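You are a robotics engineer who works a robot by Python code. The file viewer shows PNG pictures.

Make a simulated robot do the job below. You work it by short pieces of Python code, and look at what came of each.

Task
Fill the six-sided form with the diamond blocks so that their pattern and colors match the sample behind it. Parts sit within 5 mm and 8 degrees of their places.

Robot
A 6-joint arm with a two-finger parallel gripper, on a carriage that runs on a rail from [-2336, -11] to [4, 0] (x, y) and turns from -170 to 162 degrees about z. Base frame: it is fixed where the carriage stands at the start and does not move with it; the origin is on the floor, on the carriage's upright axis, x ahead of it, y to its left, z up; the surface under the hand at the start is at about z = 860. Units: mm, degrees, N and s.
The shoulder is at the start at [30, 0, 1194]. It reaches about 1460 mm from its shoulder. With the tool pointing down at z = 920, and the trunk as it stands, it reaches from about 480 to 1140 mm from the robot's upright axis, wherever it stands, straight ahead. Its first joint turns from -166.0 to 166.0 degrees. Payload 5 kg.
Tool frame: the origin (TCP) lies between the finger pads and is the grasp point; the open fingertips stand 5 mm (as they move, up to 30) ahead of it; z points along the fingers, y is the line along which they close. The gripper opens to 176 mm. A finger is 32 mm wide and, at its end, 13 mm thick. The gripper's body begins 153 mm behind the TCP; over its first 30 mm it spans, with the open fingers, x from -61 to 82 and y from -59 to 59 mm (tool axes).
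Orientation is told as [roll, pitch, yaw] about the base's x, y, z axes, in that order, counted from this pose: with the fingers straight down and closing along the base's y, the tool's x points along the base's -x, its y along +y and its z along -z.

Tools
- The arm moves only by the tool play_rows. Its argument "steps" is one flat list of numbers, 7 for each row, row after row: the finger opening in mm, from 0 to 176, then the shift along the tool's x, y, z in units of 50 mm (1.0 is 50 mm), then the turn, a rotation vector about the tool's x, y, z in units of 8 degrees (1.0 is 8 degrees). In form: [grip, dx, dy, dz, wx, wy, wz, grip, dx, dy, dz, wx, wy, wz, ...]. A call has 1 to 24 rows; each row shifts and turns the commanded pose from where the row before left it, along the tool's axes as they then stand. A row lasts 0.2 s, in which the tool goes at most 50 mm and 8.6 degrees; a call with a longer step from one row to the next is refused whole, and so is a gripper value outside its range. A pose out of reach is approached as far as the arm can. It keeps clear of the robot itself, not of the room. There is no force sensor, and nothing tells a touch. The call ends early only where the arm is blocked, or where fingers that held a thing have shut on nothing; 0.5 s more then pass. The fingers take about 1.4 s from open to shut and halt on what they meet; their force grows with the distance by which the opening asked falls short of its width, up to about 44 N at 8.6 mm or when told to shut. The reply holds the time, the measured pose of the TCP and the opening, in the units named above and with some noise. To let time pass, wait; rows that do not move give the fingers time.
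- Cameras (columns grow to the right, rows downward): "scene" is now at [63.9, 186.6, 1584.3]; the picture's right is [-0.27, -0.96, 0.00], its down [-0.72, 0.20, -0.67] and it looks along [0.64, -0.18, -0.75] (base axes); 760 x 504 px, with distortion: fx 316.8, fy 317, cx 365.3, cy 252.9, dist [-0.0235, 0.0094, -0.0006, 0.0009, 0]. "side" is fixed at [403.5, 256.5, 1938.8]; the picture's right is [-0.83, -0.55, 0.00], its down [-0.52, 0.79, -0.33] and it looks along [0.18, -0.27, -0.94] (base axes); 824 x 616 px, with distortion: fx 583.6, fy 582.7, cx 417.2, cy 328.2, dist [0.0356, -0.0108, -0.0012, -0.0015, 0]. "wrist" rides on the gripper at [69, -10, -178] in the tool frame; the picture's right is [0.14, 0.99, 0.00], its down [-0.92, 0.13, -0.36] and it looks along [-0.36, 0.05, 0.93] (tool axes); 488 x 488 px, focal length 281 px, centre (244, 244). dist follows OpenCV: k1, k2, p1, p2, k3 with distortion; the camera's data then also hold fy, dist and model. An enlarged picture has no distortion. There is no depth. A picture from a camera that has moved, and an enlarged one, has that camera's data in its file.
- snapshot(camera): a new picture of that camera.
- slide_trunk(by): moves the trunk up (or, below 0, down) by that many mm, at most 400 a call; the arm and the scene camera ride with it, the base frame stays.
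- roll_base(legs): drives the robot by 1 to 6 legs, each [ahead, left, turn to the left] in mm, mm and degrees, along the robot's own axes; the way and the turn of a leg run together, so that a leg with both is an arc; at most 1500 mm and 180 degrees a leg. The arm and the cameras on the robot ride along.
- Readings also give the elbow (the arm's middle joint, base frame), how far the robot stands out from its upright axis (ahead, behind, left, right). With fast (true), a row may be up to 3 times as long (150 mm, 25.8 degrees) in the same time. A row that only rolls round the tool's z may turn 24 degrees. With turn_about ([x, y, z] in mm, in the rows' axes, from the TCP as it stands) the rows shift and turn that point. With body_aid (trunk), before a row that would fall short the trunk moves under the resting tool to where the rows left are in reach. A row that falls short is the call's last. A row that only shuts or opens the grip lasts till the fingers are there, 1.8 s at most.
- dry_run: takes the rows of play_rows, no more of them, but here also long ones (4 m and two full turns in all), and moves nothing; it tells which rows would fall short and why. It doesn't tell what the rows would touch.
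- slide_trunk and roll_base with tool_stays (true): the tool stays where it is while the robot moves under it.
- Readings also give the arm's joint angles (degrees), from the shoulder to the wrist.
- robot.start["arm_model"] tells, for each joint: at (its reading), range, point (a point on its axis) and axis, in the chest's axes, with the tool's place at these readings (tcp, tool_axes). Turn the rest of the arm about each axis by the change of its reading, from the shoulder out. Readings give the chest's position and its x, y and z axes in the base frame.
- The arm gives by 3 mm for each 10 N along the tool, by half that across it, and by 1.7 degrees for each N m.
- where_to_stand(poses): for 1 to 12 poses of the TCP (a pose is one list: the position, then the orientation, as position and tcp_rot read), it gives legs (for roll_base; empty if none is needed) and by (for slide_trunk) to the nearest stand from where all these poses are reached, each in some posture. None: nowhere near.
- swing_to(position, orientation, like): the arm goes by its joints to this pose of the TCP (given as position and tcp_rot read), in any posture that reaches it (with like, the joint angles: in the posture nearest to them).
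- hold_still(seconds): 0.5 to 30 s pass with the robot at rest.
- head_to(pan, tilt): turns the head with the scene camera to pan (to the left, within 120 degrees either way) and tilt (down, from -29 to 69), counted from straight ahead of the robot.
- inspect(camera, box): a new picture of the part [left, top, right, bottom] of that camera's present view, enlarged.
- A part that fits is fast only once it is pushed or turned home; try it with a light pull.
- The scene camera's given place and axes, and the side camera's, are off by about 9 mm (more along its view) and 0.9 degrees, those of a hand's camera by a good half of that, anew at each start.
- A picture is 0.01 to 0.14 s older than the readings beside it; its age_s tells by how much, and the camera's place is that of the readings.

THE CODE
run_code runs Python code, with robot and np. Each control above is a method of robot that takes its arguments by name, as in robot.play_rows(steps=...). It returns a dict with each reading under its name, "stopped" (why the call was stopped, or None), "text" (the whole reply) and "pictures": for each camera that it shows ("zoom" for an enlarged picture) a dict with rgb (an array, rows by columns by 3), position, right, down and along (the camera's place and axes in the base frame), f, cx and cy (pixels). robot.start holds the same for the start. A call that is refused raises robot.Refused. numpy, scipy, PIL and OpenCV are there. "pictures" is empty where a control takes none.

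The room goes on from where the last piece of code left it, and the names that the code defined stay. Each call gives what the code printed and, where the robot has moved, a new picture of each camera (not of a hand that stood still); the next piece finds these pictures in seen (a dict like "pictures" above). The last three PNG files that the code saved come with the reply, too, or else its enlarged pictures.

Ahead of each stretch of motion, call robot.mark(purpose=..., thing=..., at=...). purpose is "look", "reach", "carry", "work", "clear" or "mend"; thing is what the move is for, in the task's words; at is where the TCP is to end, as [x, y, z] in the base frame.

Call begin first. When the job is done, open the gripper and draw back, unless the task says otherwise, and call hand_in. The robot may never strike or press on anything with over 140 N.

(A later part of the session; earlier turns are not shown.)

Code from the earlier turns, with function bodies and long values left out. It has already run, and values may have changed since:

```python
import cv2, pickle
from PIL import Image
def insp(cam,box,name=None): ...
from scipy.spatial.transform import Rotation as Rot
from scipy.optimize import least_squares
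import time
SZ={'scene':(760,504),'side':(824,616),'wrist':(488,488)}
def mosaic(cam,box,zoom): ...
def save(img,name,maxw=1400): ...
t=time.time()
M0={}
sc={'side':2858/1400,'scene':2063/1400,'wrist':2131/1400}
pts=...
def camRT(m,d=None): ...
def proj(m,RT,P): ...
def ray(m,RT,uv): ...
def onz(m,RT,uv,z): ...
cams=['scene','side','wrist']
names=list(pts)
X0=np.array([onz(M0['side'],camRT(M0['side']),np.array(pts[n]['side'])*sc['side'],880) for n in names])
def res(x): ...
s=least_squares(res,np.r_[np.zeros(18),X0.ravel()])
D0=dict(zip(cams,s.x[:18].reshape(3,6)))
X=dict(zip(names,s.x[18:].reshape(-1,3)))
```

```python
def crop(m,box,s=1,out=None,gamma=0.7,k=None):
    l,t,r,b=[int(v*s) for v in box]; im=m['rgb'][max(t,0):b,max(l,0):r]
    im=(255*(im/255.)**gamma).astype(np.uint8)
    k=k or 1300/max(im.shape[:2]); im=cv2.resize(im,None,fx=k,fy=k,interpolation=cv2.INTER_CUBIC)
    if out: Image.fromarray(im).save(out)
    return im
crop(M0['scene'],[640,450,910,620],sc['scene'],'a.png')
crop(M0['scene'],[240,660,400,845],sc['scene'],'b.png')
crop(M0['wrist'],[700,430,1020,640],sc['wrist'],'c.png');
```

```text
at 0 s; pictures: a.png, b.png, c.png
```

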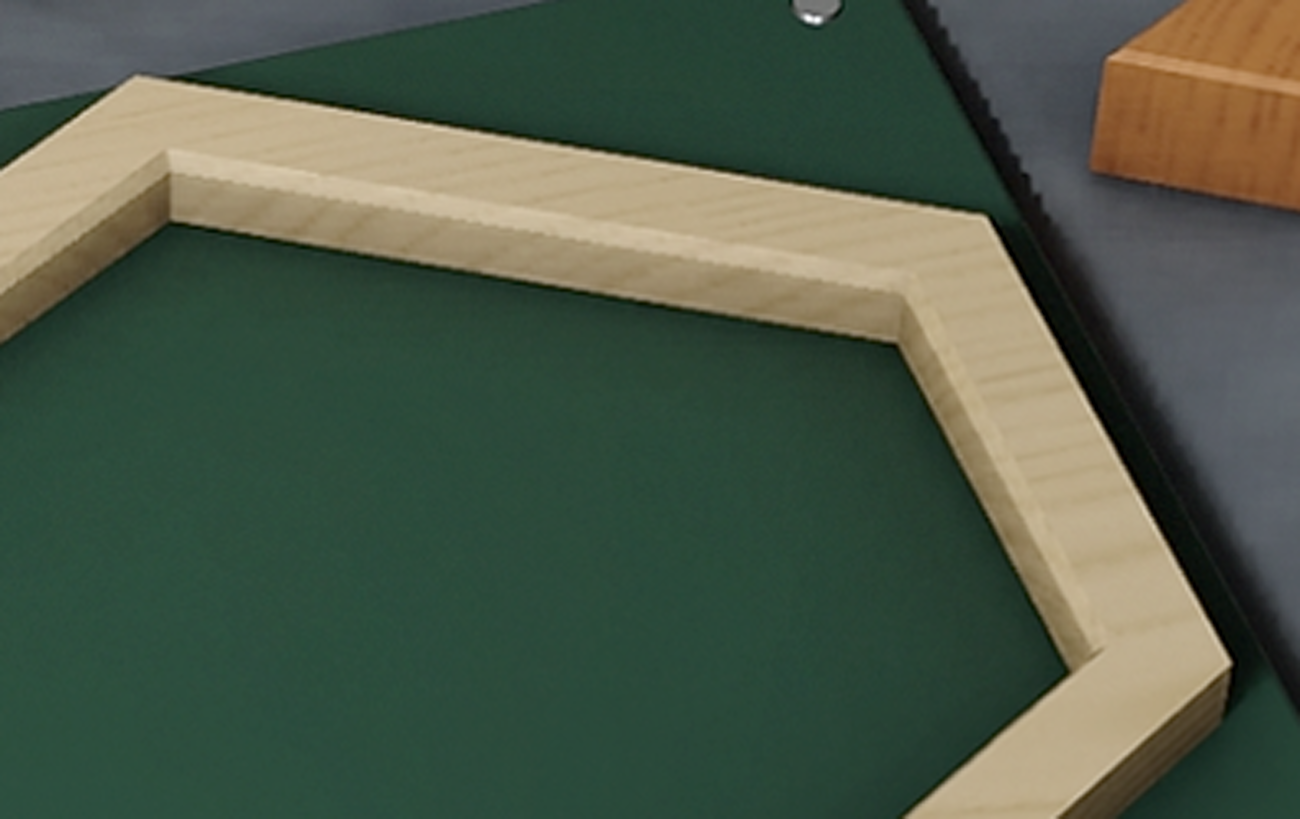

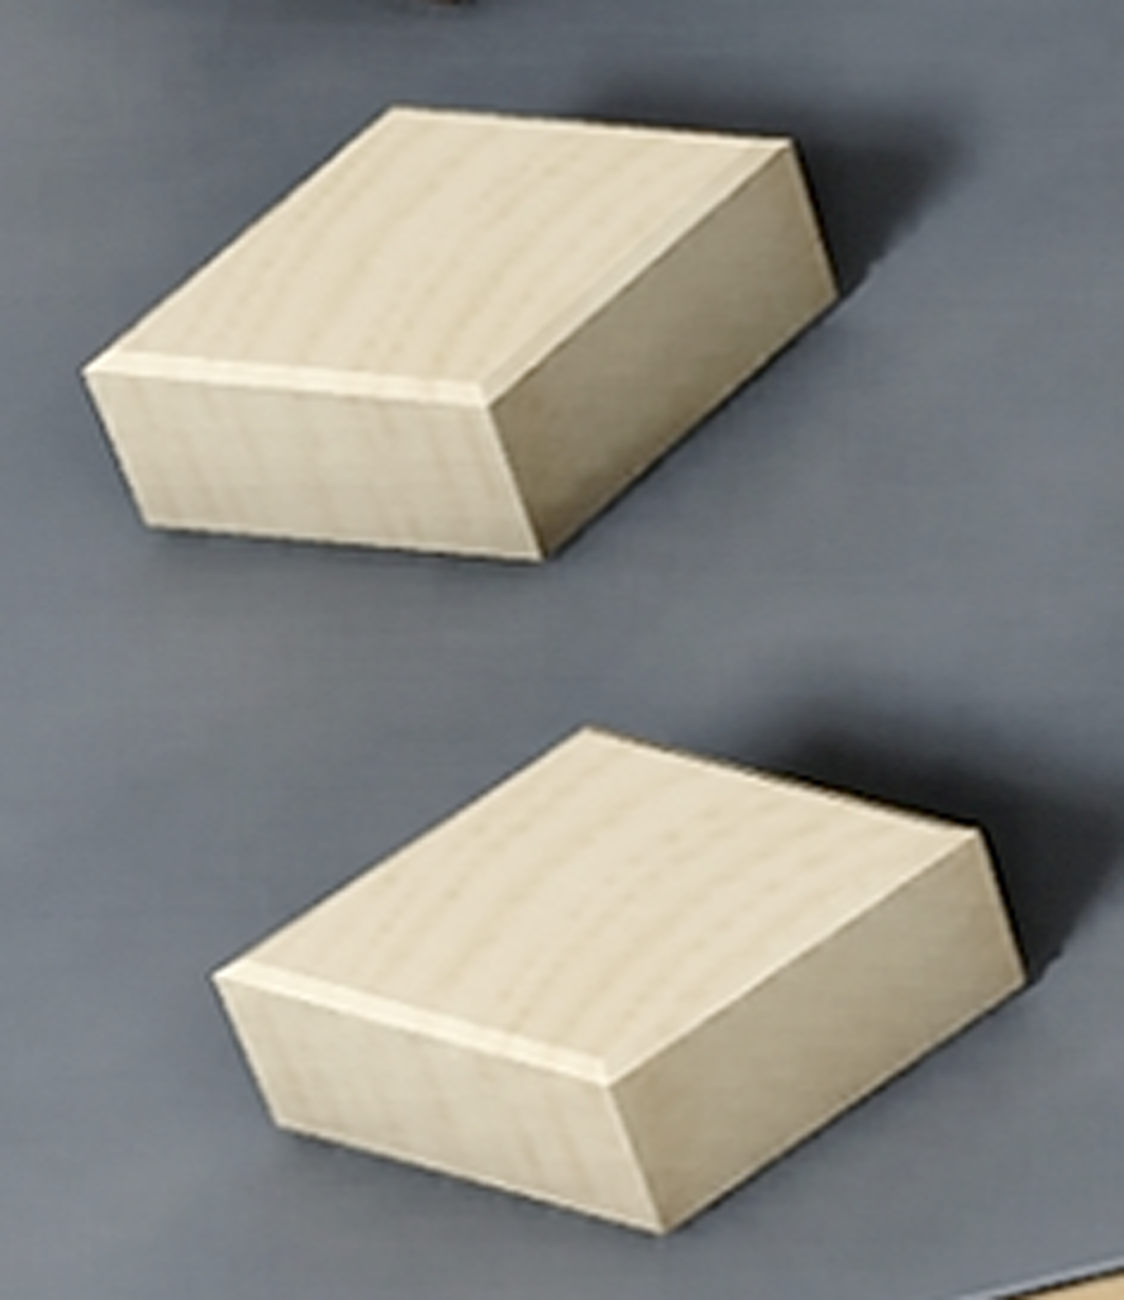

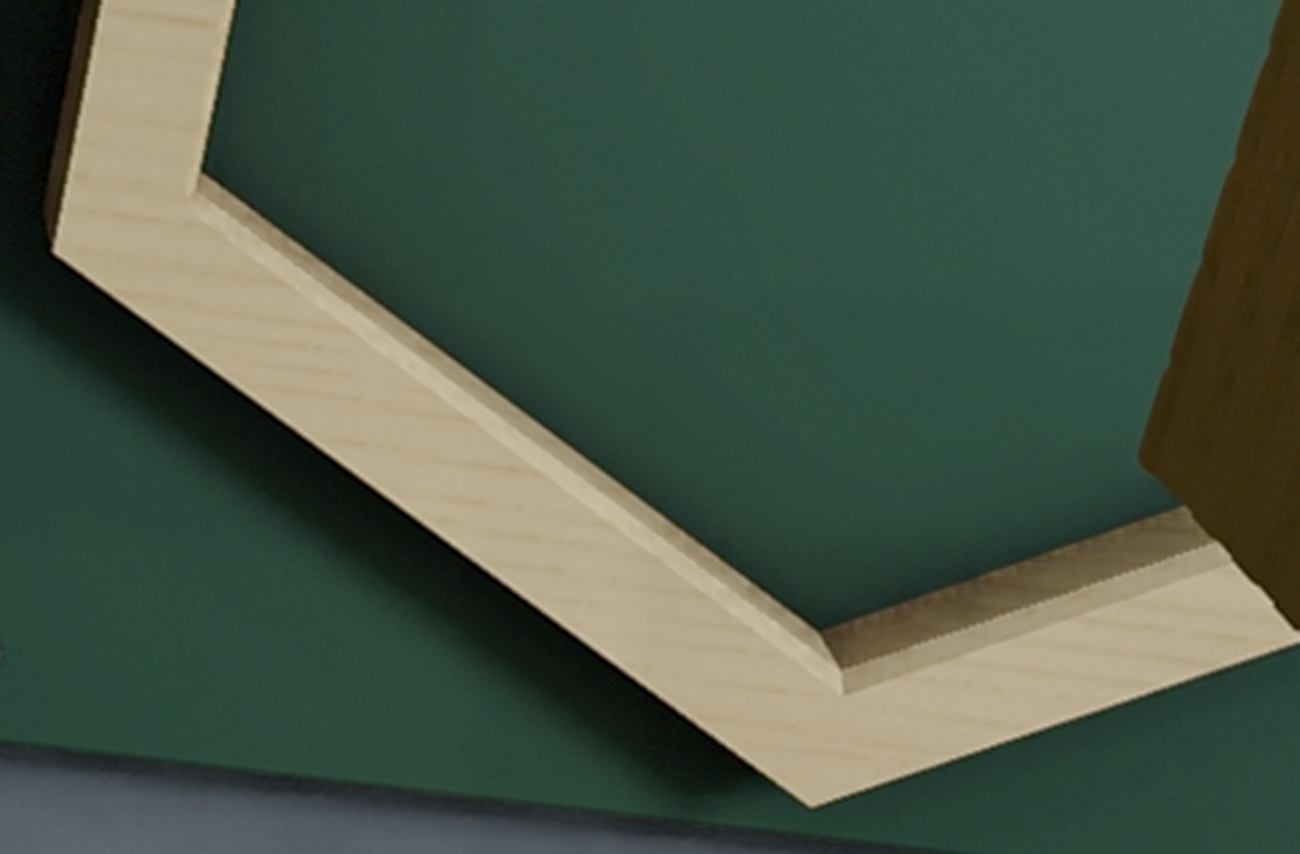

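```python
S3=np.sqrt(3)
def rz(a): 
    a=np.radians(a); return np.array([[np.cos(a),-np.sin(a),0],[np.sin(a),np.cos(a),0],[0,0,1]])
def rh(w): # rhombus, long diagonal along x, width w between parallel sides
    return np.array([[w,0],[0,w/S3],[-w,0],[0,-w/S3]])
def tile_local(w,h,c,cz=None):
    cz=c if cz is None else cz
    return np.vstack([np.c_[rh(w),np.zeros(4)],np.c_[rh(w),np.full(4,h-cz)],np.c_[rh(w-2*c),np.full(4,h)]])
TF=[[i,(i+1)%4,4+(i+1)%4,4+i] for i in range(4)]+[[4+i,4+(i+1)%4,8+(i+1)%4,8+i] for i in range(4)]+[[8,9,10,11],[3,2,1,0]]
def edges_of(F):
    E={}
    for fi,f in enumerate(F):
        for a,b in zip(f,f[1:]+f[:1]): E.setdefault((min(a,b),max(a,b)),[]).append(fi)
    return E
TE=edges_of(TF)
def facing(V,F,c):
    o=[]
    for f in F:
        n=np.cross(V[f[1]]-V[f[0]],V[f[2]]-V[f[1]]); n/=np.linalg.norm(n); d=c-V[f].mean(0); o.append(n@d/np.linalg.norm(d))
    return np.array(o)
def hexa(ay,asl): # ccw, starting far vertex(+x)
    xt=asl/(S3/2); xs=(asl-ay/2)/(S3/2)
    return np.array([[xt,0],[xs,ay],[-xs,ay],[-xt,0],[-xs,-ay],[xs,-ay]])
def frame_V(fp):
    x,y,th,ay,asl,cf,cfz,wo,z1,z2=fp
    V=np.vstack([np.c_[hexa(ay,asl),np.full(6,z1)],np.c_[hexa(ay,asl),np.full(6,z2-cfz)],np.c_[hexa(ay+cf,asl+cf),np.full(6,z2)],np.c_[hexa(ay+wo,asl+wo),np.full(6,z2)],np.c_[hexa(ay+wo,asl+wo),np.full(6,z1)]])
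    return V@rz(th).T+[x,y,0]
def samp(m,uv):
    if 'fl' not in m: m['fl']=m['rgb'].astype(np.float32)
    return cv2.remap(m['fl'],(uv[...,0]-0.5).astype(np.float32),(uv[...,1]-0.5).astype(np.float32),cv2.INTER_CUBIC,borderMode=cv2.BORDER_CONSTANT,borderValue=(np.nan,)*3)
from scipy.ndimage import gaussian_filter1d as g1, uniform_filter1d as u1
def meas_edge(m,a,b,nout,rng,mode='sil',t0=0.12,t1=0.88,mask=None,tol=0.5,minfrac=0.45,thr=0.035):
    L=np.linalg.norm(b-a)
    if L*(t1-t0)<8: return None
    e=(b-a)/L; n=np.array([-e[1],e[0]]); n=n if n@nout>0 else -n
    N=int(L*(t1-t0)); ts=np.linspace(t0,t1,N); st=0.25; ds=np.arange(-rng-4,rng+4+1e-6,st)
    base=a+ts[:,None]*(b-a); uv=base[:,None,:]+ds[None,:,None]*n
    I=samp(m,uv); ok=np.isfinite(I).all((1,2))
    if mask is not None: ok&=mask(ts,base)
    K=max(4,min(16,N//4)); T=[];Dd=[];C=[]
    for idx in np.array_split(np.arange(N),K):
        if not ok[idx].all(): continue
        p=I[idx].mean(0); g=g1(p,0.7/st,axis=0,order=1)/st; G=np.linalg.norm(g,axis=1)
        inr=np.abs(ds)<=rng
        if mode=='sil':
            ps=g1(p,0.5/st,axis=0); wd=np.clip(((ps[:,0]-ps[:,2])/(ps[:,0]+ps[:,2]+20)-thr)/0.04,-1,1)
            k=int(3/st); cs=np.r_[0,np.cumsum(wd)]; ii=np.arange(len(ds)); lo=np.clip(ii-k,0,len(ds)); hi=np.clip(ii+k,0,len(ds))
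            scq=((cs[ii]-cs[lo])-(cs[hi]-cs[ii]))/(2*k); scq[~inr]=-9; j=np.argmax(scq)
            if scq[j]<0.35: continue
            inr=(ds>ds[j]-2.2)&(ds<ds[j]+1.2)
        pk=np.r_[False,(G[1:-1]>=G[:-2])&(G[1:-1]>G[2:]),False]&inr
        if not pk.any(): continue
        j=np.argmax(np.where(pk,G,-1))
        if G[j]<2.5: continue
        d=ds[j]+st*0.5*(G[j-1]-G[j+1])/(G[j-1]-2*G[j]+G[j+1]-1e-9)
        T.append(ts[idx].mean());Dd.append(d);C.append(-g[j].sum()/S3)
    if len(T)<3: return None
    T,Dd,C=map(np.array,(T,Dd,C)); best=None
    for i in range(len(T)):
        for j in range(i+1,len(T)):
            sl=(Dd[j]-Dd[i])/(T[j]-T[i])
            if abs(sl)/L>0.15: continue
            r=np.abs(Dd-Dd[i]-sl*(T-T[i])); scq=np.clip(1-(r/tol)**2,0,1).sum()
            if best is None or scq>best[0]: best=(scq,r<tol)
    if best is None: return None
    inl=best[1]
    if inl.sum()<max(3,minfrac*K*ok.mean()): return None
    pf=np.polyfit(T[inl],Dd[inl],1); tm,tsd=T[inl].mean(),T[inl].std()
    tt=np.array([tm-tsd,tm+tsd]); 
    return dict(uv=a+tt[:,None]*(b-a)+np.polyval(pf,tt)[:,None]*n,n=n,con=np.median(C[inl]),frac=inl.sum()/K,d=np.polyval(pf,tt))
def tile_obs(m,RT,V,rng,inner=False,mask=None):
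    fc=facing(V,TF,RT[1]); uv=proj(m,RT,V); cen=uv.mean(0); O=[]
    for (a,b),(f1,f2) in TE.items():
        if a>=4 and b>=8 and a<8: continue
        mk=None if mask is None else (lambda ts,base,a=a,b=b: mask(V[a]+ts[:,None]*(V[b]-V[a]),base))
        if fc[f1]*fc[f2]<0:
            o=meas_edge(m,uv[a],uv[b],(uv[a]+uv[b])/2-cen,rng,mask=mk)
            if o: o.update(a=a,b=b,kind='sil'); O.append(o)
        elif inner and fc[f1]>0.25 and fc[f2]>0.25:
            o=meas_edge(m,uv[a],uv[b],(uv[a]+uv[b])/2-cen,inner,mode='grad',mask=mk)
            if o: o.update(a=a,b=b,kind='in'); O.append(o)
    return O
def obs_res(uv,O,bias=0):
    if not O: return np.zeros(0)
    A=uv[[o['a'] for o in O]];B=uv[[o['b'] for o in O]];P=np.array([o['uv'] for o in O]);N=np.array([o['n'] for o in O])
    e=B-A; n=np.c_[-e[:,1],e[:,0]]; n/=np.linalg.norm(n,axis=1)[:,None]; n*=np.sign((n*N).sum(1))[:,None]
    r=((P-A[:,None])*n[:,None]).sum(-1)-bias*np.array([np.tanh(o['con']/10) for o in O])[:,None]
    return (r*np.array([np.sqrt(o['frac'])*min(1,0.3+abs(o['con'])/20) for o in O])[:,None]).ravel()
# rough tips (acute top corners) in displayed side / scene mosaics
rough={
'L1':('side',(103,731),(217,706)),'O1':('side',(253,760),(349,702)),'D1':('side',(427,884),(480,792)),'D2':('side',(519,949),(586,866)),
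'D3':('side',(593,1008),(656,920)),'D4':('side',(300,1026),(369,934)),'O2':('side',(133,1078),(210,987)),'L2':('side',(399,1101),(456,997)),
'L3':('side',(504,1160),(576,1066)),'D5':('side',(235,1272),(323,1186)),'L4':('side',(376,1353),(466,1264)),
'L5':('side',(572,283),(650,229)),'L6':('side',(713,156),(790,204)),'O3':('side',(703,389),(761,320)),'L7':('side',(843,440),(918,381)),
'O4':('side',(960,528),(1013,450)),'L8':('side',(994,389),(1056,324)),'O5':('side',(1113,265),(1158,196)),
'L9':('scene',(1042,511),(1124,493)),'D6':('scene',(1191,477),(1264,458)),'O6':('scene',(1123,381),(1208,400))}
G=dict(w=34.4,h=20,c=1.5,cz=1.5,z0=859.)
TP={}
for k,(c,a,b) in rough.items():
    P=onz(M0[c],camRT(M0[c],D0[c]),np.array([a,b])*sc[c],878); d=P[1]-P[0]
    TP[k]=np.array([*P.mean(0)[:2],np.degrees(np.arctan2(d[1],d[0]))%180]); print(k,TP[k],np.linalg.norm(d).round(1))
def tile_V(p,z,G=G): return tile_local(G['w'],G['h'],G['c'],G['cz'])@rz(p[2]).T+[p[0],p[1],z]
FP=np.array([672.3,-15.6,0.4,104.8,87.4,2.5,2.5,19,864,878])
def draw(m,RT,items,out,box=None,k=None,gamma=0.8):
    l,t,r,b=box if box is not None else (0,0,m['rgb'].shape[1],m['rgb'].shape[0]); l=max(int(l),0);t=max(int(t),0);r=int(r);b=int(b)
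    im=m['rgb'][t:b,l:r]; k=k or 1400/max(im.shape[:2]); im=cv2.resize((255*(im/255.)**gamma).astype(np.uint8),None,fx=k,fy=k,interpolation=cv2.INTER_CUBIC if k>1 else cv2.INTER_AREA)
    for A,B,col in items:
        u=((proj(m,RT,np.array([A,B]))-[l,t])*k-0.5)*16
        if np.abs(u).max()<1e6: cv2.line(im,tuple(int(v) for v in u[0]),tuple(int(v) for v in u[1]),col,1,cv2.LINE_AA,4)
    if out: Image.fromarray(im).save(out)
    return im
def tile_items(V,c,col=(0,255,255)):
    fc=facing(V,TF,c); return [(V[a],V[b],col) for (a,b),(f1,f2) in TE.items() if max(fc[f1],fc[f2])>0]
def frame_items(V,rings=range(5),col=(255,0,255)): return [(V[6*r+i],V[6*r+(i+1)%6],col) for r in rings for i in range(6)]
c='scene';RT=camRT(M0[c],D0[c])
draw(M0[c],RT,sum([tile_items(tile_V(p,G['z0']),RT[1]) for p in TP.values()],[])+frame_items(frame_V(FP)),'a.png',box=(500,480,2063,1250));
```

```text
L1 [912.04 219.82  47.11] 73.9
O1 [830.75 175.23  67.54] 70.4
D1 [706.   176.11  97.12] 66.5
D2 [627.59 176.78  86.6 ] 65.5
D3 [569.78 180.19  89.2 ] 65.8
D4 [712.65 287.93  89.94] 67.7
O2 [775.37 368.29  87.11] 68.0
L2 [639.56 288.87  97.59] 69.0
L3 [560.2  280.99  87.08] 68.2
D5 [648.59 419.87  79.25] 67.3
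L4 [552.3  407.8   78.39] 68.7
L5 [ 870.14 -223.25   73.07] 70.1
L6 [ 822.6  -331.58  178.02] 69.4
O3 [ 753.72 -206.37   87.38] 67.5
L7 [ 643.84 -227.8    74.51] 69.6
O4 [ 551.94 -218.32   90.35] 69.5
L8 [ 582.59 -319.55   81.98] 68.6
O5 [ 569.33 -451.07   91.51] 67.8
L9 [ 665.87 -315.66   90.57] 71.3
D6 [ 670.04 -446.11   93.16] 68.8
O6 [ 769.69 -447.92   53.2 ] 70.7
at 0 s; pictures: a.png
```

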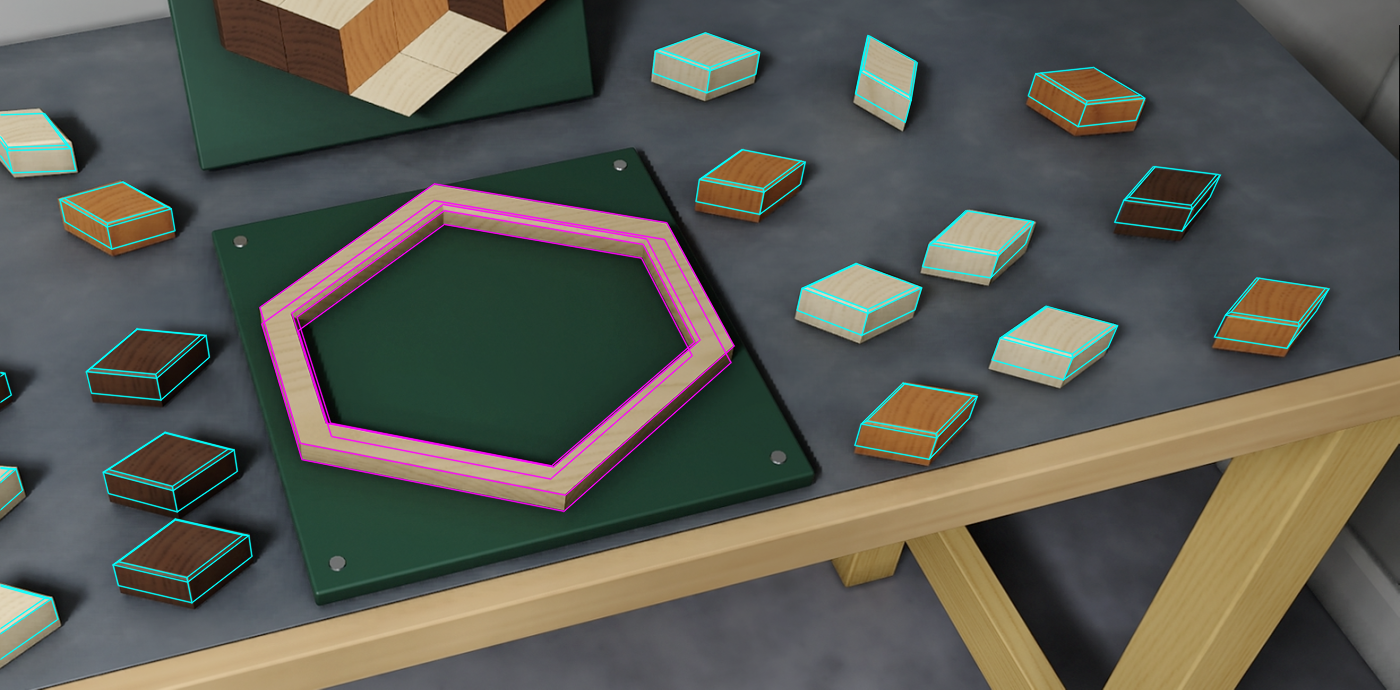

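```python
def frame_obs(m,RT,V,rng,inner=False,mask=None):
    uv=proj(m,RT,V); c=RT[1]; O=[]; cen=V[:6].mean(0)
    for i in range(6):
        j=(i+1)%6; e=V[j]-V[i]; no=np.array([e[1],-e[0],0]); no/=np.linalg.norm(no)
        mid=(V[12+i]+V[12+j])/2; nout=proj(m,RT,mid+no)-proj(m,RT,mid)
        fc=facing(V,[[i,6+i,6+j,j],[6+i,12+i,12+j,6+j],[18+i,24+i,24+j,18+j]],c)
        lst=[(0 if fc[0]>0 else 1 if fc[1]>0 else 2,-1,'sil'),(4 if fc[2]>0 else 3,1,'sil')]
        if inner:
            if fc[0]>0.2: lst.append((1,-1,'grad'))
            if fc[1]>0.3: lst.append((2,-1,'grad'))
            if fc[2]>0.2: lst.append((3,1,'grad'))
        for r,sg,mode in lst:
            a,b=6*r+i,6*r+j
            mk=None if mask is None else (lambda ts,base,a=a,b=b: mask(V[a]+ts[:,None]*(V[b]-V[a]),base))
            for t0,t1 in ((0.08,0.5),(0.5,0.92)):
                o=meas_edge(m,uv[a],uv[b],nout*sg,rng if mode=='sil' else inner,mode=mode,t0=t0,t1=t1,mask=mk)
                if o: o.update(a=a,b=b,kind=mode); O.append(o)
    return O
def polymask(m,polys,s):
    im=np.ones(m['rgb'].shape[:2],np.uint8)
    for p in polys: cv2.fillPoly(im,[np.int32(np.array(p)*s)],0)
    def f(P,uv):
        u=np.clip(uv[:,0].astype(int),0,im.shape[1]-1);v=np.clip(uv[:,1].astype(int),0,im.shape[0]-1); return im[v,u]>0
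    return f
MK0={'scene':None,'side':polymask(M0['side'],[[(860,0),(1228,0),(1228,70),(1030,155),(985,150),(925,280),(920,380),(825,350),(825,250),(910,100),(860,70)]],sc['side']),
 'wrist':polymask(M0['wrist'],[[(0,310),(100,272),(175,282),(178,450),(50,530),(0,570)],[(1018,398),(1090,400),(1170,470),(1330,500),(1400,620),(1400,1062),(1280,870),(1085,670),(970,545)]],sc['wrist'])}
G=dict(w=34.4,h=25,c=1.5,cz=1.5,z0=854.5)
D={c:D0[c].copy() for c in cams}; BI={c:0. for c in cams}; tn=list(TP)
gk=['w','h','c','cz','z0']
def pack(): return np.r_[np.concatenate([D[c] for c in cams]),[BI[c] for c in cams],[G[k] for k in gk],FP,np.concatenate([TP[k] for k in tn])]
def unpack(x): return dict(zip(cams,x[:18].reshape(3,6))),dict(zip(cams,x[18:21])),dict(zip(gk,x[21:26])),x[26:36],dict(zip(tn,x[36:].reshape(-1,3)))
for it,(rng,inner) in enumerate([(9,False),(5,False),(3,1.5),(2.5,1.5)]):
    OB={}
    for c in cams:
        RT=camRT(M0[c],D[c])
        OB[c,'F']=frame_obs(M0[c],RT,frame_V(FP),rng,inner,MK0[c])
        for k in tn: OB[c,k]=tile_obs(M0[c],RT,tile_V(TP[k],G['z0'],G),rng,inner,MK0[c])
    def res(x):
        D_,B_,G_,F_,T_=unpack(x); r=[]; VV={k:tile_V(T_[k],G_['z0'],G_) for k in tn}; VV['F']=frame_V(F_)
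        for c in cams:
            RT=camRT(M0[c],D_[c]); s=0.55 if c=='wrist' else 1
            r+=[D_[c][:3]/(5.5*s),D_[c][3:]/(0.55*s),[B_[c]/0.3]]
            for k,V in VV.items(): r.append(obs_res(proj(M0[c],RT,V),OB[c,k],B_[c])/0.4)
        r.append([(G_['c']-1.5)/0.3,(G_['cz']-1.5)/0.3,(F_[5]-2.5)/0.5,(F_[6]-2.5)/0.5])
        return np.concatenate(r)
    s=least_squares(res,pack(),loss='soft_l1' if it<2 else 'cauchy',f_scale=1.5,max_nfev=25)
    D,BI,G,FP,TP=unpack(s.x); print(it,len(s.fun),np.median(np.abs(s.fun))*0.4,G,FP,BI)
print(D)
for k in tn: print(k,TP[k],[len(OB[c,k]) for c in cams])
for c,o in zip(cams,'abc'):
    RT=camRT(M0[c],D[c]); draw(M0[c],RT,sum([tile_items(tile_V(p,G['z0'],G),RT[1]) for p in TP.values()],[])+frame_items(frame_V(FP)),o+'.png')
```

```text
0 727 0.11849006907826339 {'w': np.float64(34.601149646177824), 'h': np.float64(26.97069432644378), 'c': np.float64(1.4564984304556972), 'cz': np.float64(1.591327347929133), 'z0': np.float64(855.4945702061523)} [673.83 -15.37   0.41 105.62  88.06   2.5    2.94  17.94 866.12 880.55] {'scene': np.float64(-0.05912468820775815), 'side': np.float64(0.014068702129665668), 'wrist': np.float64(0.06950207442597431)}
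1 735 0.11809851602477808 {'w': np.float64(34.6012683208993), 'h': np.float64(26.98048830214252), 'c': np.float64(1.4700567436905998), 'cz': np.float64(1.591052539532969), 'z0': np.float64(855.5499270341666)} [673.68 -15.5    0.41 105.61  88.05   2.5    2.93  17.94 866.16 880.59] {'scene': np.float64(-0.06265269793699571), 'side': np.float64(0.007111108710063793), 'wrist': np.float64(0.06179690531704448)}
2 1311 0.0774164491068398 {'w': np.float64(34.541883995228964), 'h': np.float64(26.93935632373622), 'c': np.float64(1.5414270536537962), 'cz': np.float64(1.5608465434967878), 'z0': np.float64(855.5198389451864)} [673.81 -15.44   0.39 105.53  87.99   2.07   3.09  17.96 866.25 880.47] {'scene': np.float64(-0.00808065735369013), 'side': np.float64(0.007541626361766925), 'wrist': np.float64(0.1061264567284691)}
3 1329 0.07541058562070825 {'w': np.float64(34.54208754066231), 'h': np.float64(26.945769469306324), 'c': np.float64(1.543284921168513), 'cz': np.float64(1.5696073199744331), 'z0': np.float64(855.5719766114737)} [673.73 -15.41   0.39 105.52  88.     2.01   3.15  17.95 866.26 880.5 ] {'scene': np.float64(-0.01355188458221293), 'side': np.float64(0.0010652958399617355), 'wrist': np.float64(0.1125665833496183)}
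{'scene': array([-1.84,  4.71,  7.25,  0.6 ,  0.1 ,  0.26]), 'side': array([ 2.17, -1.57, -2.06, -0.04, -0.22,  0.  ]), 'wrist': array([ 0.  ,  0.55, -0.82,  0.05,  0.1 , -0.03])}
L1 [917.14 219.47  50.97] [10, 11, 10]
O1 [832.79 175.29  68.37] [10, 11, 0]
D1 [707.03 176.18  98.61] [11, 11, 0]
D2 [628.37 176.69  87.19] [10, 9, 8]
D3 [571.16 179.82  89.87] [10, 9, 8]
D4 [714.29 287.65  90.58] [10, 10, 2]
O2 [777.22 367.15  87.53] [11, 8, 0]
L2 [641.25 288.02  98.01] [11, 10, 0]
L3 [561.98 280.32  87.11] [11, 8, 0]
D5 [650.48 419.15  79.91] [11, 10, 0]
L4 [554.16 407.3   78.42] [10, 10, 0]
L5 [ 870.19 -222.65   72.81] [11, 12, 12]
L6 [ 822.02 -330.65  177.35] [10, 10, 11]
O3 [ 753.9  -205.59   88.28] [11, 10, 11]
L7 [ 644.1  -226.61   74.89] [11, 11, 9]
O4 [ 552.85 -217.92   91.26] [9, 10, 7]
L8 [ 582.59 -317.49   82.58] [12, 9, 8]
O5 [ 568.79 -448.91   93.63] [9, 10, 9]
L9 [ 666.34 -315.52   88.63] [12, 7, 11]
D6 [ 668.35 -444.4    94.36] [10, 8, 7]
O6 [ 768.41 -446.63   51.43] [11, 5, 5]
at 0 s; pictures: a.png, b.png, c.png
```

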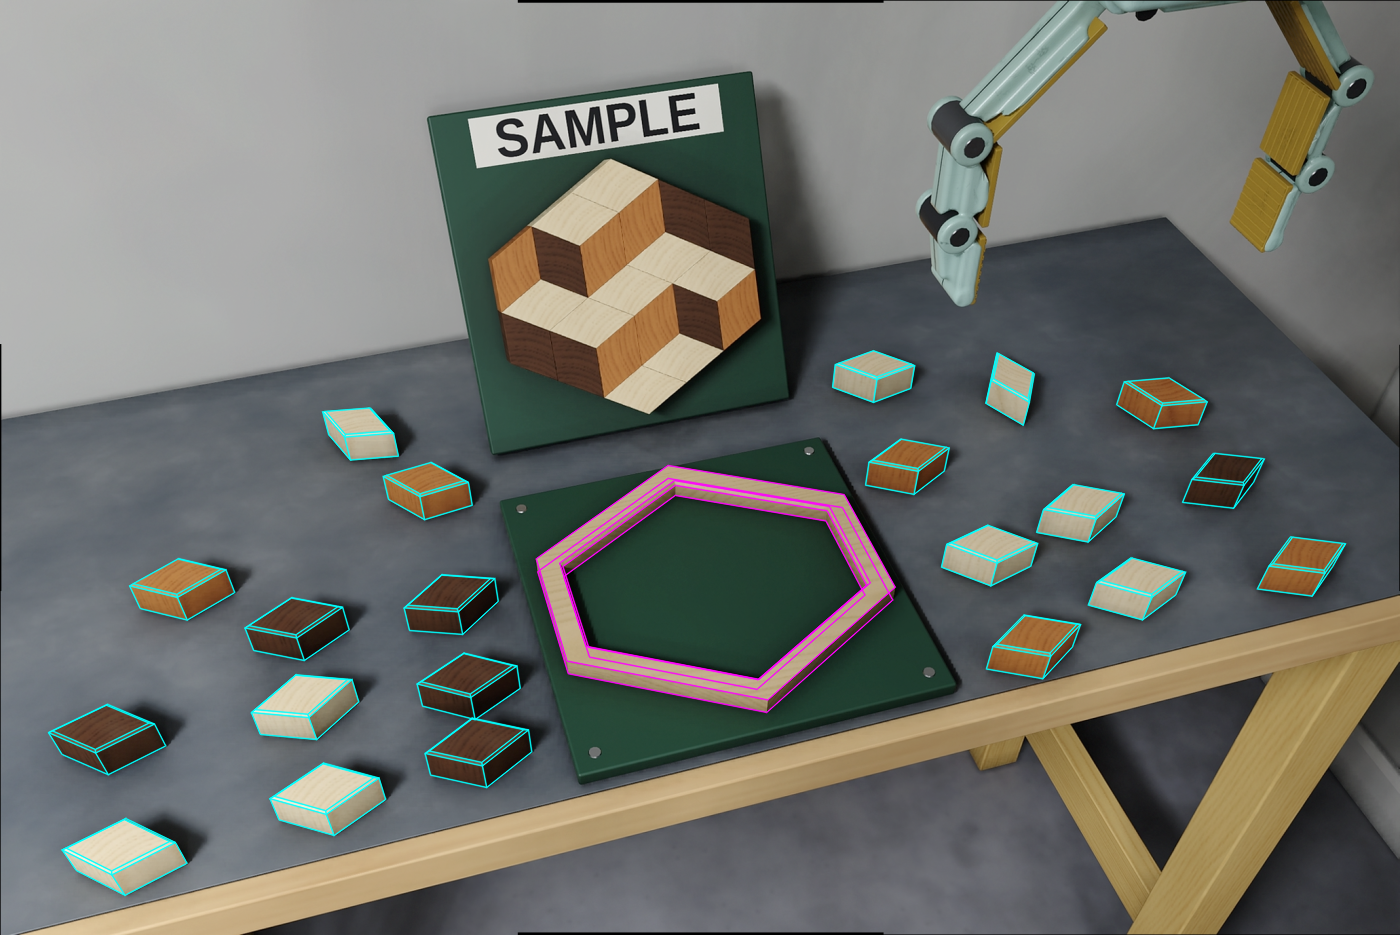

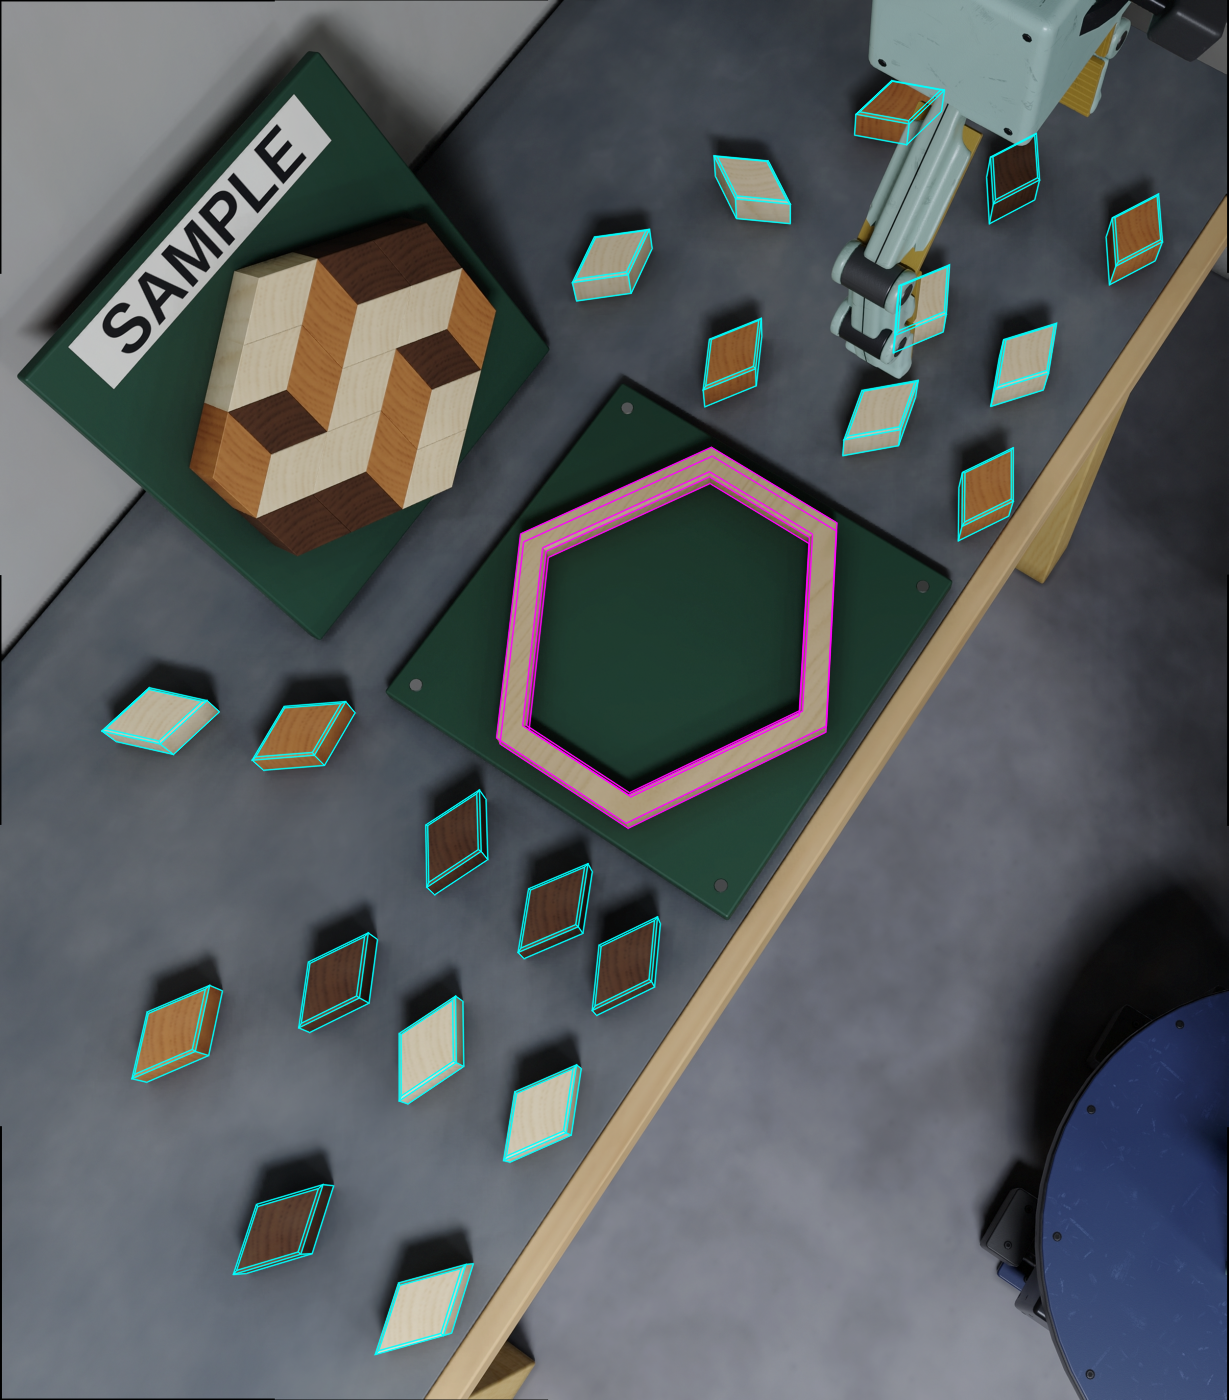

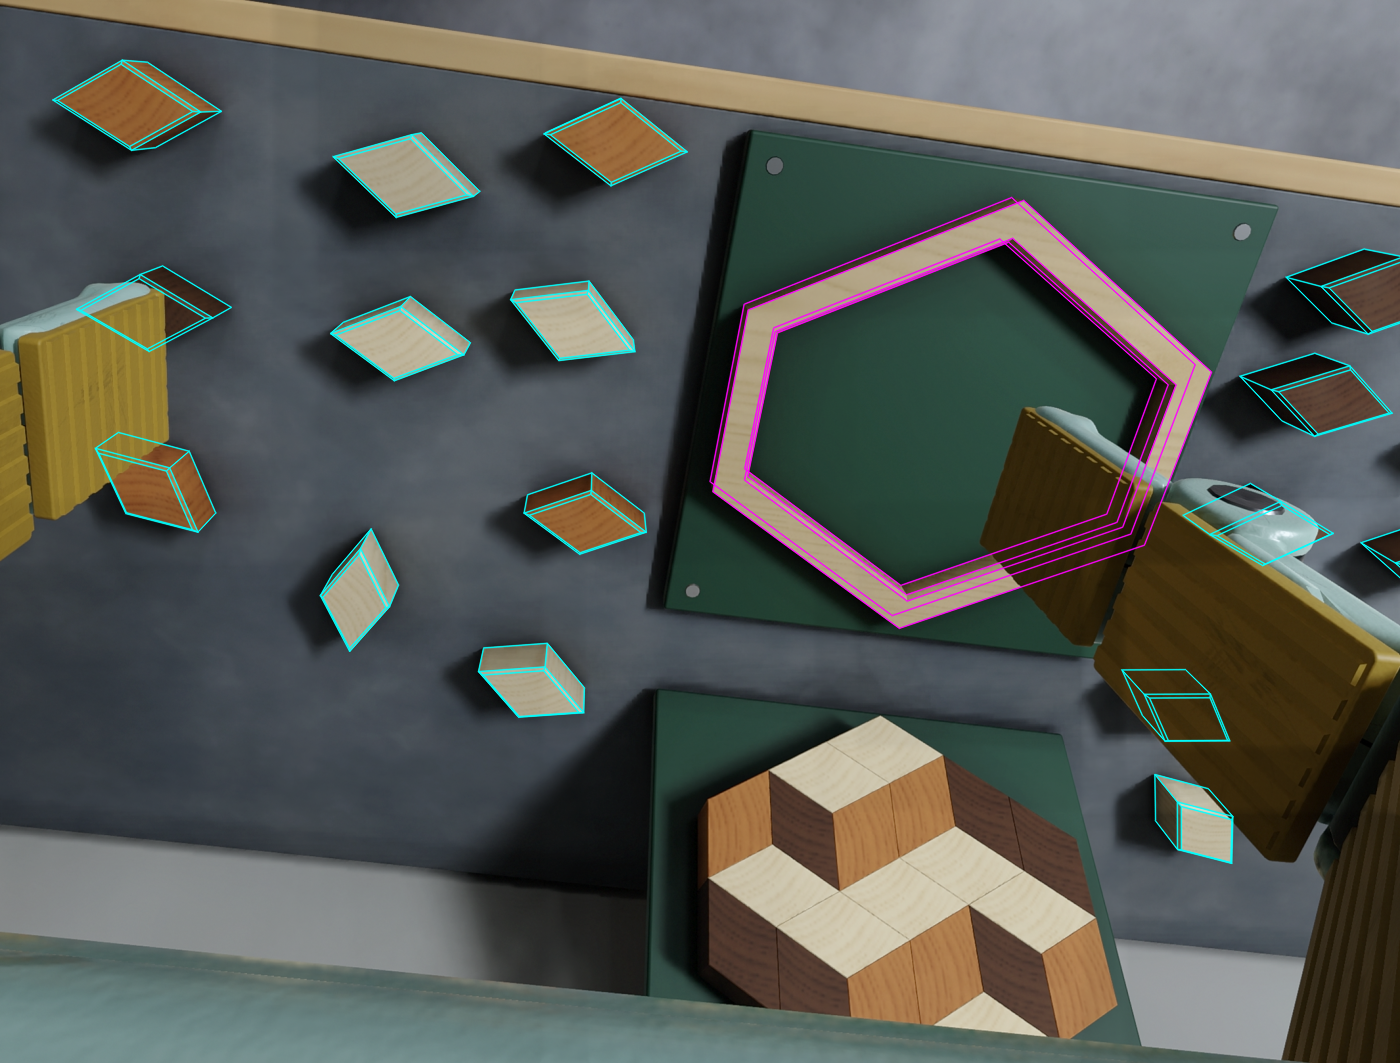

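```python
SL=[('L',0,2),('L',-1,1.5),('L',-2,0),('L',-1,-.5),('L',0,0),('L',1,.5),('L',2,0),('L',1,-1.5),('L',0,-2),
('O',-2.5,.75),('O',-.5,.75),('O',.5,1.25),('O',-.5,-1.25),('O',.5,-.75),('O',2.5,-.75),
('D',-1.5,.75),('D',1.5,1.25),('D',2.5,.75),('D',-2.5,-.75),('D',-1.5,-1.25),('D',1.5,-.75)]
TH={'L':90,'O':-30,'D':30}; COL={'L':(215,200,165),'O':(175,105,45),'D':(70,40,28)}
def slot_nom(i,p): c,u,v=SL[i]; return np.array([v*p*2/S3,-u*p,TH[c]])
def poly(p,w): return rh(w)@rz(p[2])[:2,:2].T+p[:2]
# rectified sample
src=np.array([(612,159),(749,218),(760,319),(649,413),(510,363),(491,259)])*sc['scene']
k=3; f2=lambda P:np.c_[350-k*P[:,1],350-k*P[:,0]]
hx=hexa(3*34.64,2.5*34.64)[[0,5,4,3,2,1]]
H,_=cv2.findHomography(src,f2(hx)); SAMP=cv2.warpPerspective(M0['scene']['rgb'],H,(700,700))
a=SAMP.copy(); b=np.zeros_like(a)
for i,(c,u,v) in enumerate(SL):
    P=np.int32(f2(poly(slot_nom(i,34.64),34.64))); cv2.fillPoly(b,[P],COL[c]); cv2.polylines(b,[P],True,(0,0,0),2); cv2.putText(b,str(i),tuple(int(q) for q in P.mean(0)+[-10,8]),0,0.8,(0,120,255),2)
Image.fromarray(np.hstack([a,b])).save('a.png')
# adjacency
ADJ=[]
PN=[poly(slot_nom(i,1),1) for i in range(21)]
for i in range(21):
    for e in range(4):
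        A,B=PN[i][e],PN[i][(e+1)%4]; mid=(A+B)/2; n=np.array([(B-A)[1],-(B-A)[0]]); n/=np.linalg.norm(n)
        nb=[(j,f) for j in range(21) if j!=i for f in range(4) if np.linalg.norm((PN[j][f]+PN[j][(f+1)%4])/2-mid)<1e-3]
        ADJ.append((i,e,n,nb[0] if nb else None))
d=np.array([np.cos(np.radians(-25)),np.sin(np.radians(-25))]); ORDER=[]
while len(ORDER)<21:
    c=[i for i in range(21) if i not in ORDER and all(nb is None or nb[0] in ORDER for (j,e,n,nb) in ADJ if j==i and n@d>0)]
    ORDER.append(max(c,key=lambda i:slot_nom(i,1)[:2]@d))
print([(i,SL[i]) for i in ORDER], sum(nb is None for *_,nb in ADJ))
def pdist(A,B):
    def sep(A,B):
        e=np.roll(A,-1,0)-A; n=np.c_[e[:,1],-e[:,0]]; n/=np.linalg.norm(n,axis=1)[:,None]
        return max(((B-a)@q).min() for a,q in zip(A,n))
    return max(sep(A,B),sep(B,A))
def fingers(xy,psi,op,th=14):
    return [np.array([[-16,lo],[16,lo],[16,hi],[-16,hi]])@rz(psi)[:2,:2].T+xy for lo,hi in ((op/2,op/2+th),(-op/2-th,-op/2))]
wr=lambda a:(a+90)%180-90
for k in tn:
    print(k,TP[k],[(round(wr(TP[k][2]+s)),round(min(pdist(f,poly(TP[j],34.6)) for j in tn if j!=k for f in fingers(TP[k][:2],TP[k][2]+s,50)),1)) for s in (30,-30)])
def tri(obs):
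    A=np.zeros((3,3));b=np.zeros(3);L=[]
    for m,RT,uv in obs:
        c,d=ray(m,RT,uv); d=d/np.linalg.norm(d); Pm=np.eye(3)-np.outer(d,d); A+=Pm;b+=Pm@c;L.append((Pm,c))
    X=np.linalg.solve(A,b); return X,np.array([np.linalg.norm(Pm@(X-c)) for Pm,c in L])
RT0={c:camRT(M0[c],D[c]) for c in cams}
for nm,o in dict(TL=dict(scene=(429,118),side=(18,377)),TR=dict(scene=(752,72),side=(318,53)),BR=dict(scene=(790,398),side=(548,347)),BL=dict(scene=(493,454),side=(320,638))).items():
    print(nm,tri([(M0[c],RT0[c],np.array(u)*sc[c]) for c,u in o.items()]))
```

```text
[(0, ('L', 0, 2)), (17, ('D', 2.5, 0.75)), (16, ('D', 1.5, 1.25)), (11, ('O', 0.5, 1.25)), (1, ('L', -1, 1.5)), (5, ('L', 1, 0.5)), (6, ('L', 2, 0)), (10, ('O', -0.5, 0.75)), (14, ('O', 2.5, -0.75)), (15, ('D', -1.5, 0.75)), (4, ('L', 0, 0)), (20, ('D', 1.5, -0.75)), (9, ('O', -2.5, 0.75)), (13, ('O', 0.5, -0.75)), (2, ('L', -2, 0)), (3, ('L', -1, -0.5)), (7, ('L', 1, -1.5)), (12, ('O', -0.5, -1.25)), (19, ('D', -1.5, -1.25)), (18, ('D', -2.5, -0.75)), (8, ('L', 0, -2))] 16
L1 [917.14 219.47  50.97] [(81, np.float64(30.6)), (21, np.float64(55.2))]
O1 [832.79 175.29  68.37] [(-82, np.float64(25.4)), (38, np.float64(43.8))]
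D1 [707.03 176.18  98.61] [(-51, np.float64(21.5)), (69, np.float64(15.5))]
D2 [628.37 176.69  87.19] [(-63, np.float64(-0.8)), (57, np.float64(-1.4))]
D3 [571.16 179.82  89.87] [(-60, np.float64(0.4)), (60, np.float64(-2.4))]
D4 [714.29 287.65  90.58] [(-59, np.float64(14.2)), (61, np.float64(10.3))]
O2 [777.22 367.15  87.53] [(-62, np.float64(37.5)), (58, np.float64(55.9))]
L2 [641.25 288.02  98.01] [(-52, np.float64(16.8)), (68, np.float64(10.4))]
L3 [561.98 280.32  87.11] [(-63, np.float64(16.2)), (57, np.float64(22.0))]
D5 [650.48 419.15  79.91] [(-70, np.float64(38.4)), (50, np.float64(43.8))]
L4 [554.16 407.3   78.42] [(-72, np.float64(38.6)), (48, np.float64(44.6))]
L5 [ 870.19 -222.65   72.81] [(-77, np.float64(51.6)), (43, np.float64(51.8))]
L6 [ 822.02 -330.65  177.35] [(27, np.float64(52.1)), (-33, np.float64(44.6))]
O3 [ 753.9  -205.59   88.28] [(-62, np.float64(50.5)), (58, np.float64(53.3))]
L7 [ 644.1  -226.61   74.89] [(-75, np.float64(27.6)), (45, np.float64(15.8))]
O4 [ 552.85 -217.92   91.26] [(-59, np.float64(28.5)), (61, np.float64(25.9))]
L8 [ 582.59 -317.49   82.58] [(-67, np.float64(20.8)), (53, np.float64(23.5))]
O5 [ 568.79 -448.91   93.63] [(-56, np.float64(36.8)), (64, np.float64(34.4))]
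L9 [ 666.34 -315.52   88.63] [(-61, np.float64(20.3)), (59, np.float64(19.7))]
D6 [ 668.35 -444.4    94.36] [(-56, np.float64(36.9)), (64, np.float64(34.4))]
O6 [ 768.41 -446.63   51.43] [(81, np.float64(40.8)), (21, np.float64(57.2))]
TL (array([1009.96,  117.19, 1088.04]), array([0.63, 0.63]))
TR (array([1003.91, -143.75, 1092.67]), array([0.29, 0.29]))
BR (array([ 874.41, -147.32,  857.85]), array([0.1, 0.1]))
BL (array([870.  , 116.09, 861.3 ]), array([0.34, 0.34]))
at 0 s; pictures: a.png
```

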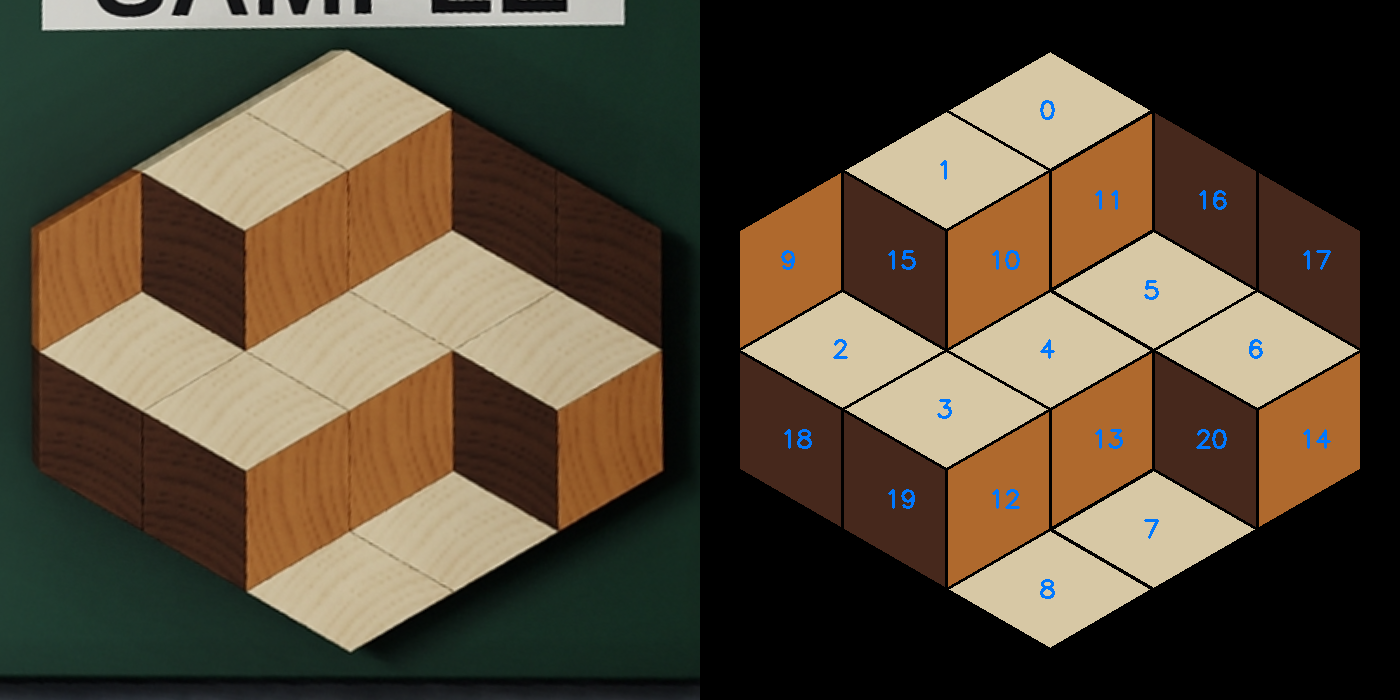

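```python
for a,b in [((165,290),(1262,251)),((168,440),(1229,219)),((30,338),(1293,184)),((50,518),(1259,156))]:
    print(tri([(M0['wrist'],RT0['wrist'],np.array(a)*sc['wrist']),(M0['scene'],RT0['scene'],np.array(b)*sc['scene'])]))
R0=np.diag([-1.,1,-1])
def Rof(rpy): return Rot.from_euler('xyz',rpy,degrees=True).as_matrix()@R0
def rpy_of(R): return Rot.from_matrix(R@R0).as_euler('xyz',degrees=True)
ST=dict(p=np.array([604.0,-219.6,1165.9]),R=R0.copy(),g=176.)
LOG=[]
def mkrows(path):
    p,R=ST['p'].copy(),ST['R'].copy(); rows=[]
    for q,rpy,g in path:
        Rn=Rof(rpy); d=R.T@(np.array(q)-p); w=np.degrees(Rot.from_matrix(R.T@Rn).as_rotvec())
        assert np.linalg.norm(d)<=49.9 and np.linalg.norm(w)<=8.55,(d,w)
        rows+=[float(g),*map(float,d/50),*map(float,w/8)]; p,R=np.array(q,float),Rn
    return rows,p,R
def play(path):
    assert len(path)<=24,len(path)
    rows,p,R=mkrows(path); r=robot.play_rows(steps=rows)
    ST.update(p=p,R=R,g=path[-1][2],r={k:v for k,v in r.items() if k!='pictures'}); LOG.append(dict(ST))
    print('t',r['time'],'cmd',p,rpy_of(R),'| read',r['position'],r['tcp_rot'],'grip',r['grip_width'],'rows',len(path))
    if r['stopped']: print(r['text']); raise RuntimeError(r['stopped'])
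    return r
def sstep(s): s=np.clip(s,0,1); return s*s*(3-2*s)
def arc(p1,rpy1,g1,up=0,down=0,bulge=30,vmax=46,acc=16,vend=5,gspan=(0.1,0.7)):
    """straight up by `up`, a Bezier arch, straight down by `down`; timed into rows"""
    p0=ST['p']; r0=rpy_of(ST['R']); p1=np.array(p1,float); rpy1=np.array(rpy1,float); ez=np.array([0,0,1.])
    A=p0+up*ez; B=p1+down*ez; t=np.linspace(0,1,400)[:,None]
    c1=A+bulge*ez if up>0 else A+(B-A)*[0.4,0.4,0.25]; c2=B+bulge*ez
    C=(1-t)**3*A+3*(1-t)**2*t*c1+3*(1-t)*t**2*c2+t**3*B
    sl=np.r_[0,np.cumsum(np.linalg.norm(np.diff(C,axis=0),axis=1))]; sl/=sl[-1]
    fr=np.cumsum(np.clip(np.minimum(sl,1-sl)/0.08,0,1)*np.gradient(sl)); fr=(fr-fr[0])/(fr[-1]-fr[0])
    P=np.vstack([np.linspace(p0,A,40,endpoint=False),C,np.linspace(B,p1,41)[1:]]); Fr=np.r_[np.zeros(40),fr,np.ones(40)]; Sl=np.r_[np.zeros(40),sl,np.ones(40)]
    ds=np.maximum(np.linalg.norm(np.diff(P,axis=0),axis=1),np.diff(Fr)*np.linalg.norm(rpy1-r0)*vmax/8.3)+1e-9
    S=np.r_[0,np.cumsum(ds)]; Sm=(S[1:]+S[:-1])/2
    v=np.minimum(vmax,np.minimum(np.sqrt(4+2*acc*Sm),np.sqrt(1+2*(vend*2)*(S[-1]-Sm))))
    T=np.r_[0,np.cumsum(ds/v)]; n=int(np.ceil(T[-1])); tt=np.linspace(0,T[-1],n+1)[1:]
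    out=[]
    for x in tt:
        q=np.array([np.interp(x,T,P[:,k]) for k in range(3)]); f=np.interp(x,T,Fr); sg=np.clip((np.interp(x,T,Sl)-gspan[0])/(gspan[1]-gspan[0]),0,1)
        if abs(g1-ST['g'])<30: sg=float(sg>0)
        out.append((q,r0+(rpy1-r0)*f,ST['g']+(g1-ST['g'])*sg))
    return out
k='L7'; psi=wr(TP[k][2]+30)
path=arc([*TP[k][:2],940],[0,0,psi],50,down=15,bulge=60,gspan=(0,0.75))
for q in path: print(*q)
print(robot.dry_run(steps=mkrows(path)[0])['text'])
print(robot.where_to_stand(poses=[[*map(float,TP[k][:2]),900,0,0,-60] for k in ('L1','L4','O4','O5','O6','D3','L5')])['text'])
```

```text
(array([ 581.57, -309.05, 1161.89]), array([0.24, 0.24]))
(array([ 613.54, -307.99, 1163.66]), array([0.51, 0.51]))
(array([ 581.11, -311.5 , 1204.26]), array([0.39, 0.39]))
(array([ 612.24, -310.52, 1204.45]), array([0.32, 0.32]))
[ 606.55 -220.04 1157.38] [ 0.    0.   -0.92] 169.05437367096775
[ 610.06 -220.66 1145.14] [ 0.    0.   -5.03] 159.10997197461484
[ 614.64 -221.46 1128.33] [  0.     0.   -11.65] 145.50821771517812
[ 619.69 -222.34 1108.61] [  0.     0.   -19.38] 129.61326867025008
[ 624.44 -223.17 1088.8 ] [  0.     0.   -27.11] 113.71352248178484
[ 628.86 -223.95 1068.91] [  0.     0.   -34.84] 97.80964586062908
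[ 632.92 -224.65 1048.93] [  0.     0.   -42.57] 81.9019448156547
[ 636.56 -225.29 1028.87] [  0.    0.  -50.3] 65.99046460352109
[ 639.7  -225.84 1008.72] [  0.     0.   -58.03] 50.07501525288164
[ 642.04 -226.25  989.81] [  0.     0.   -65.25] 50.0
[ 643.36 -226.48  974.86] [  0.     0.   -70.94] 50.0
[ 644.06 -226.6   959.64] [  0.     0.   -74.89] 50.0
[ 644.1  -226.61  945.5 ] [  0.     0.   -75.11] 50.0
[ 644.1  -226.61  940.  ] [  0.     0.   -75.11] 50.0
every row is in reach
legs: []
by: 0.0
at 0 s; pictures: scene, wrist, side
```

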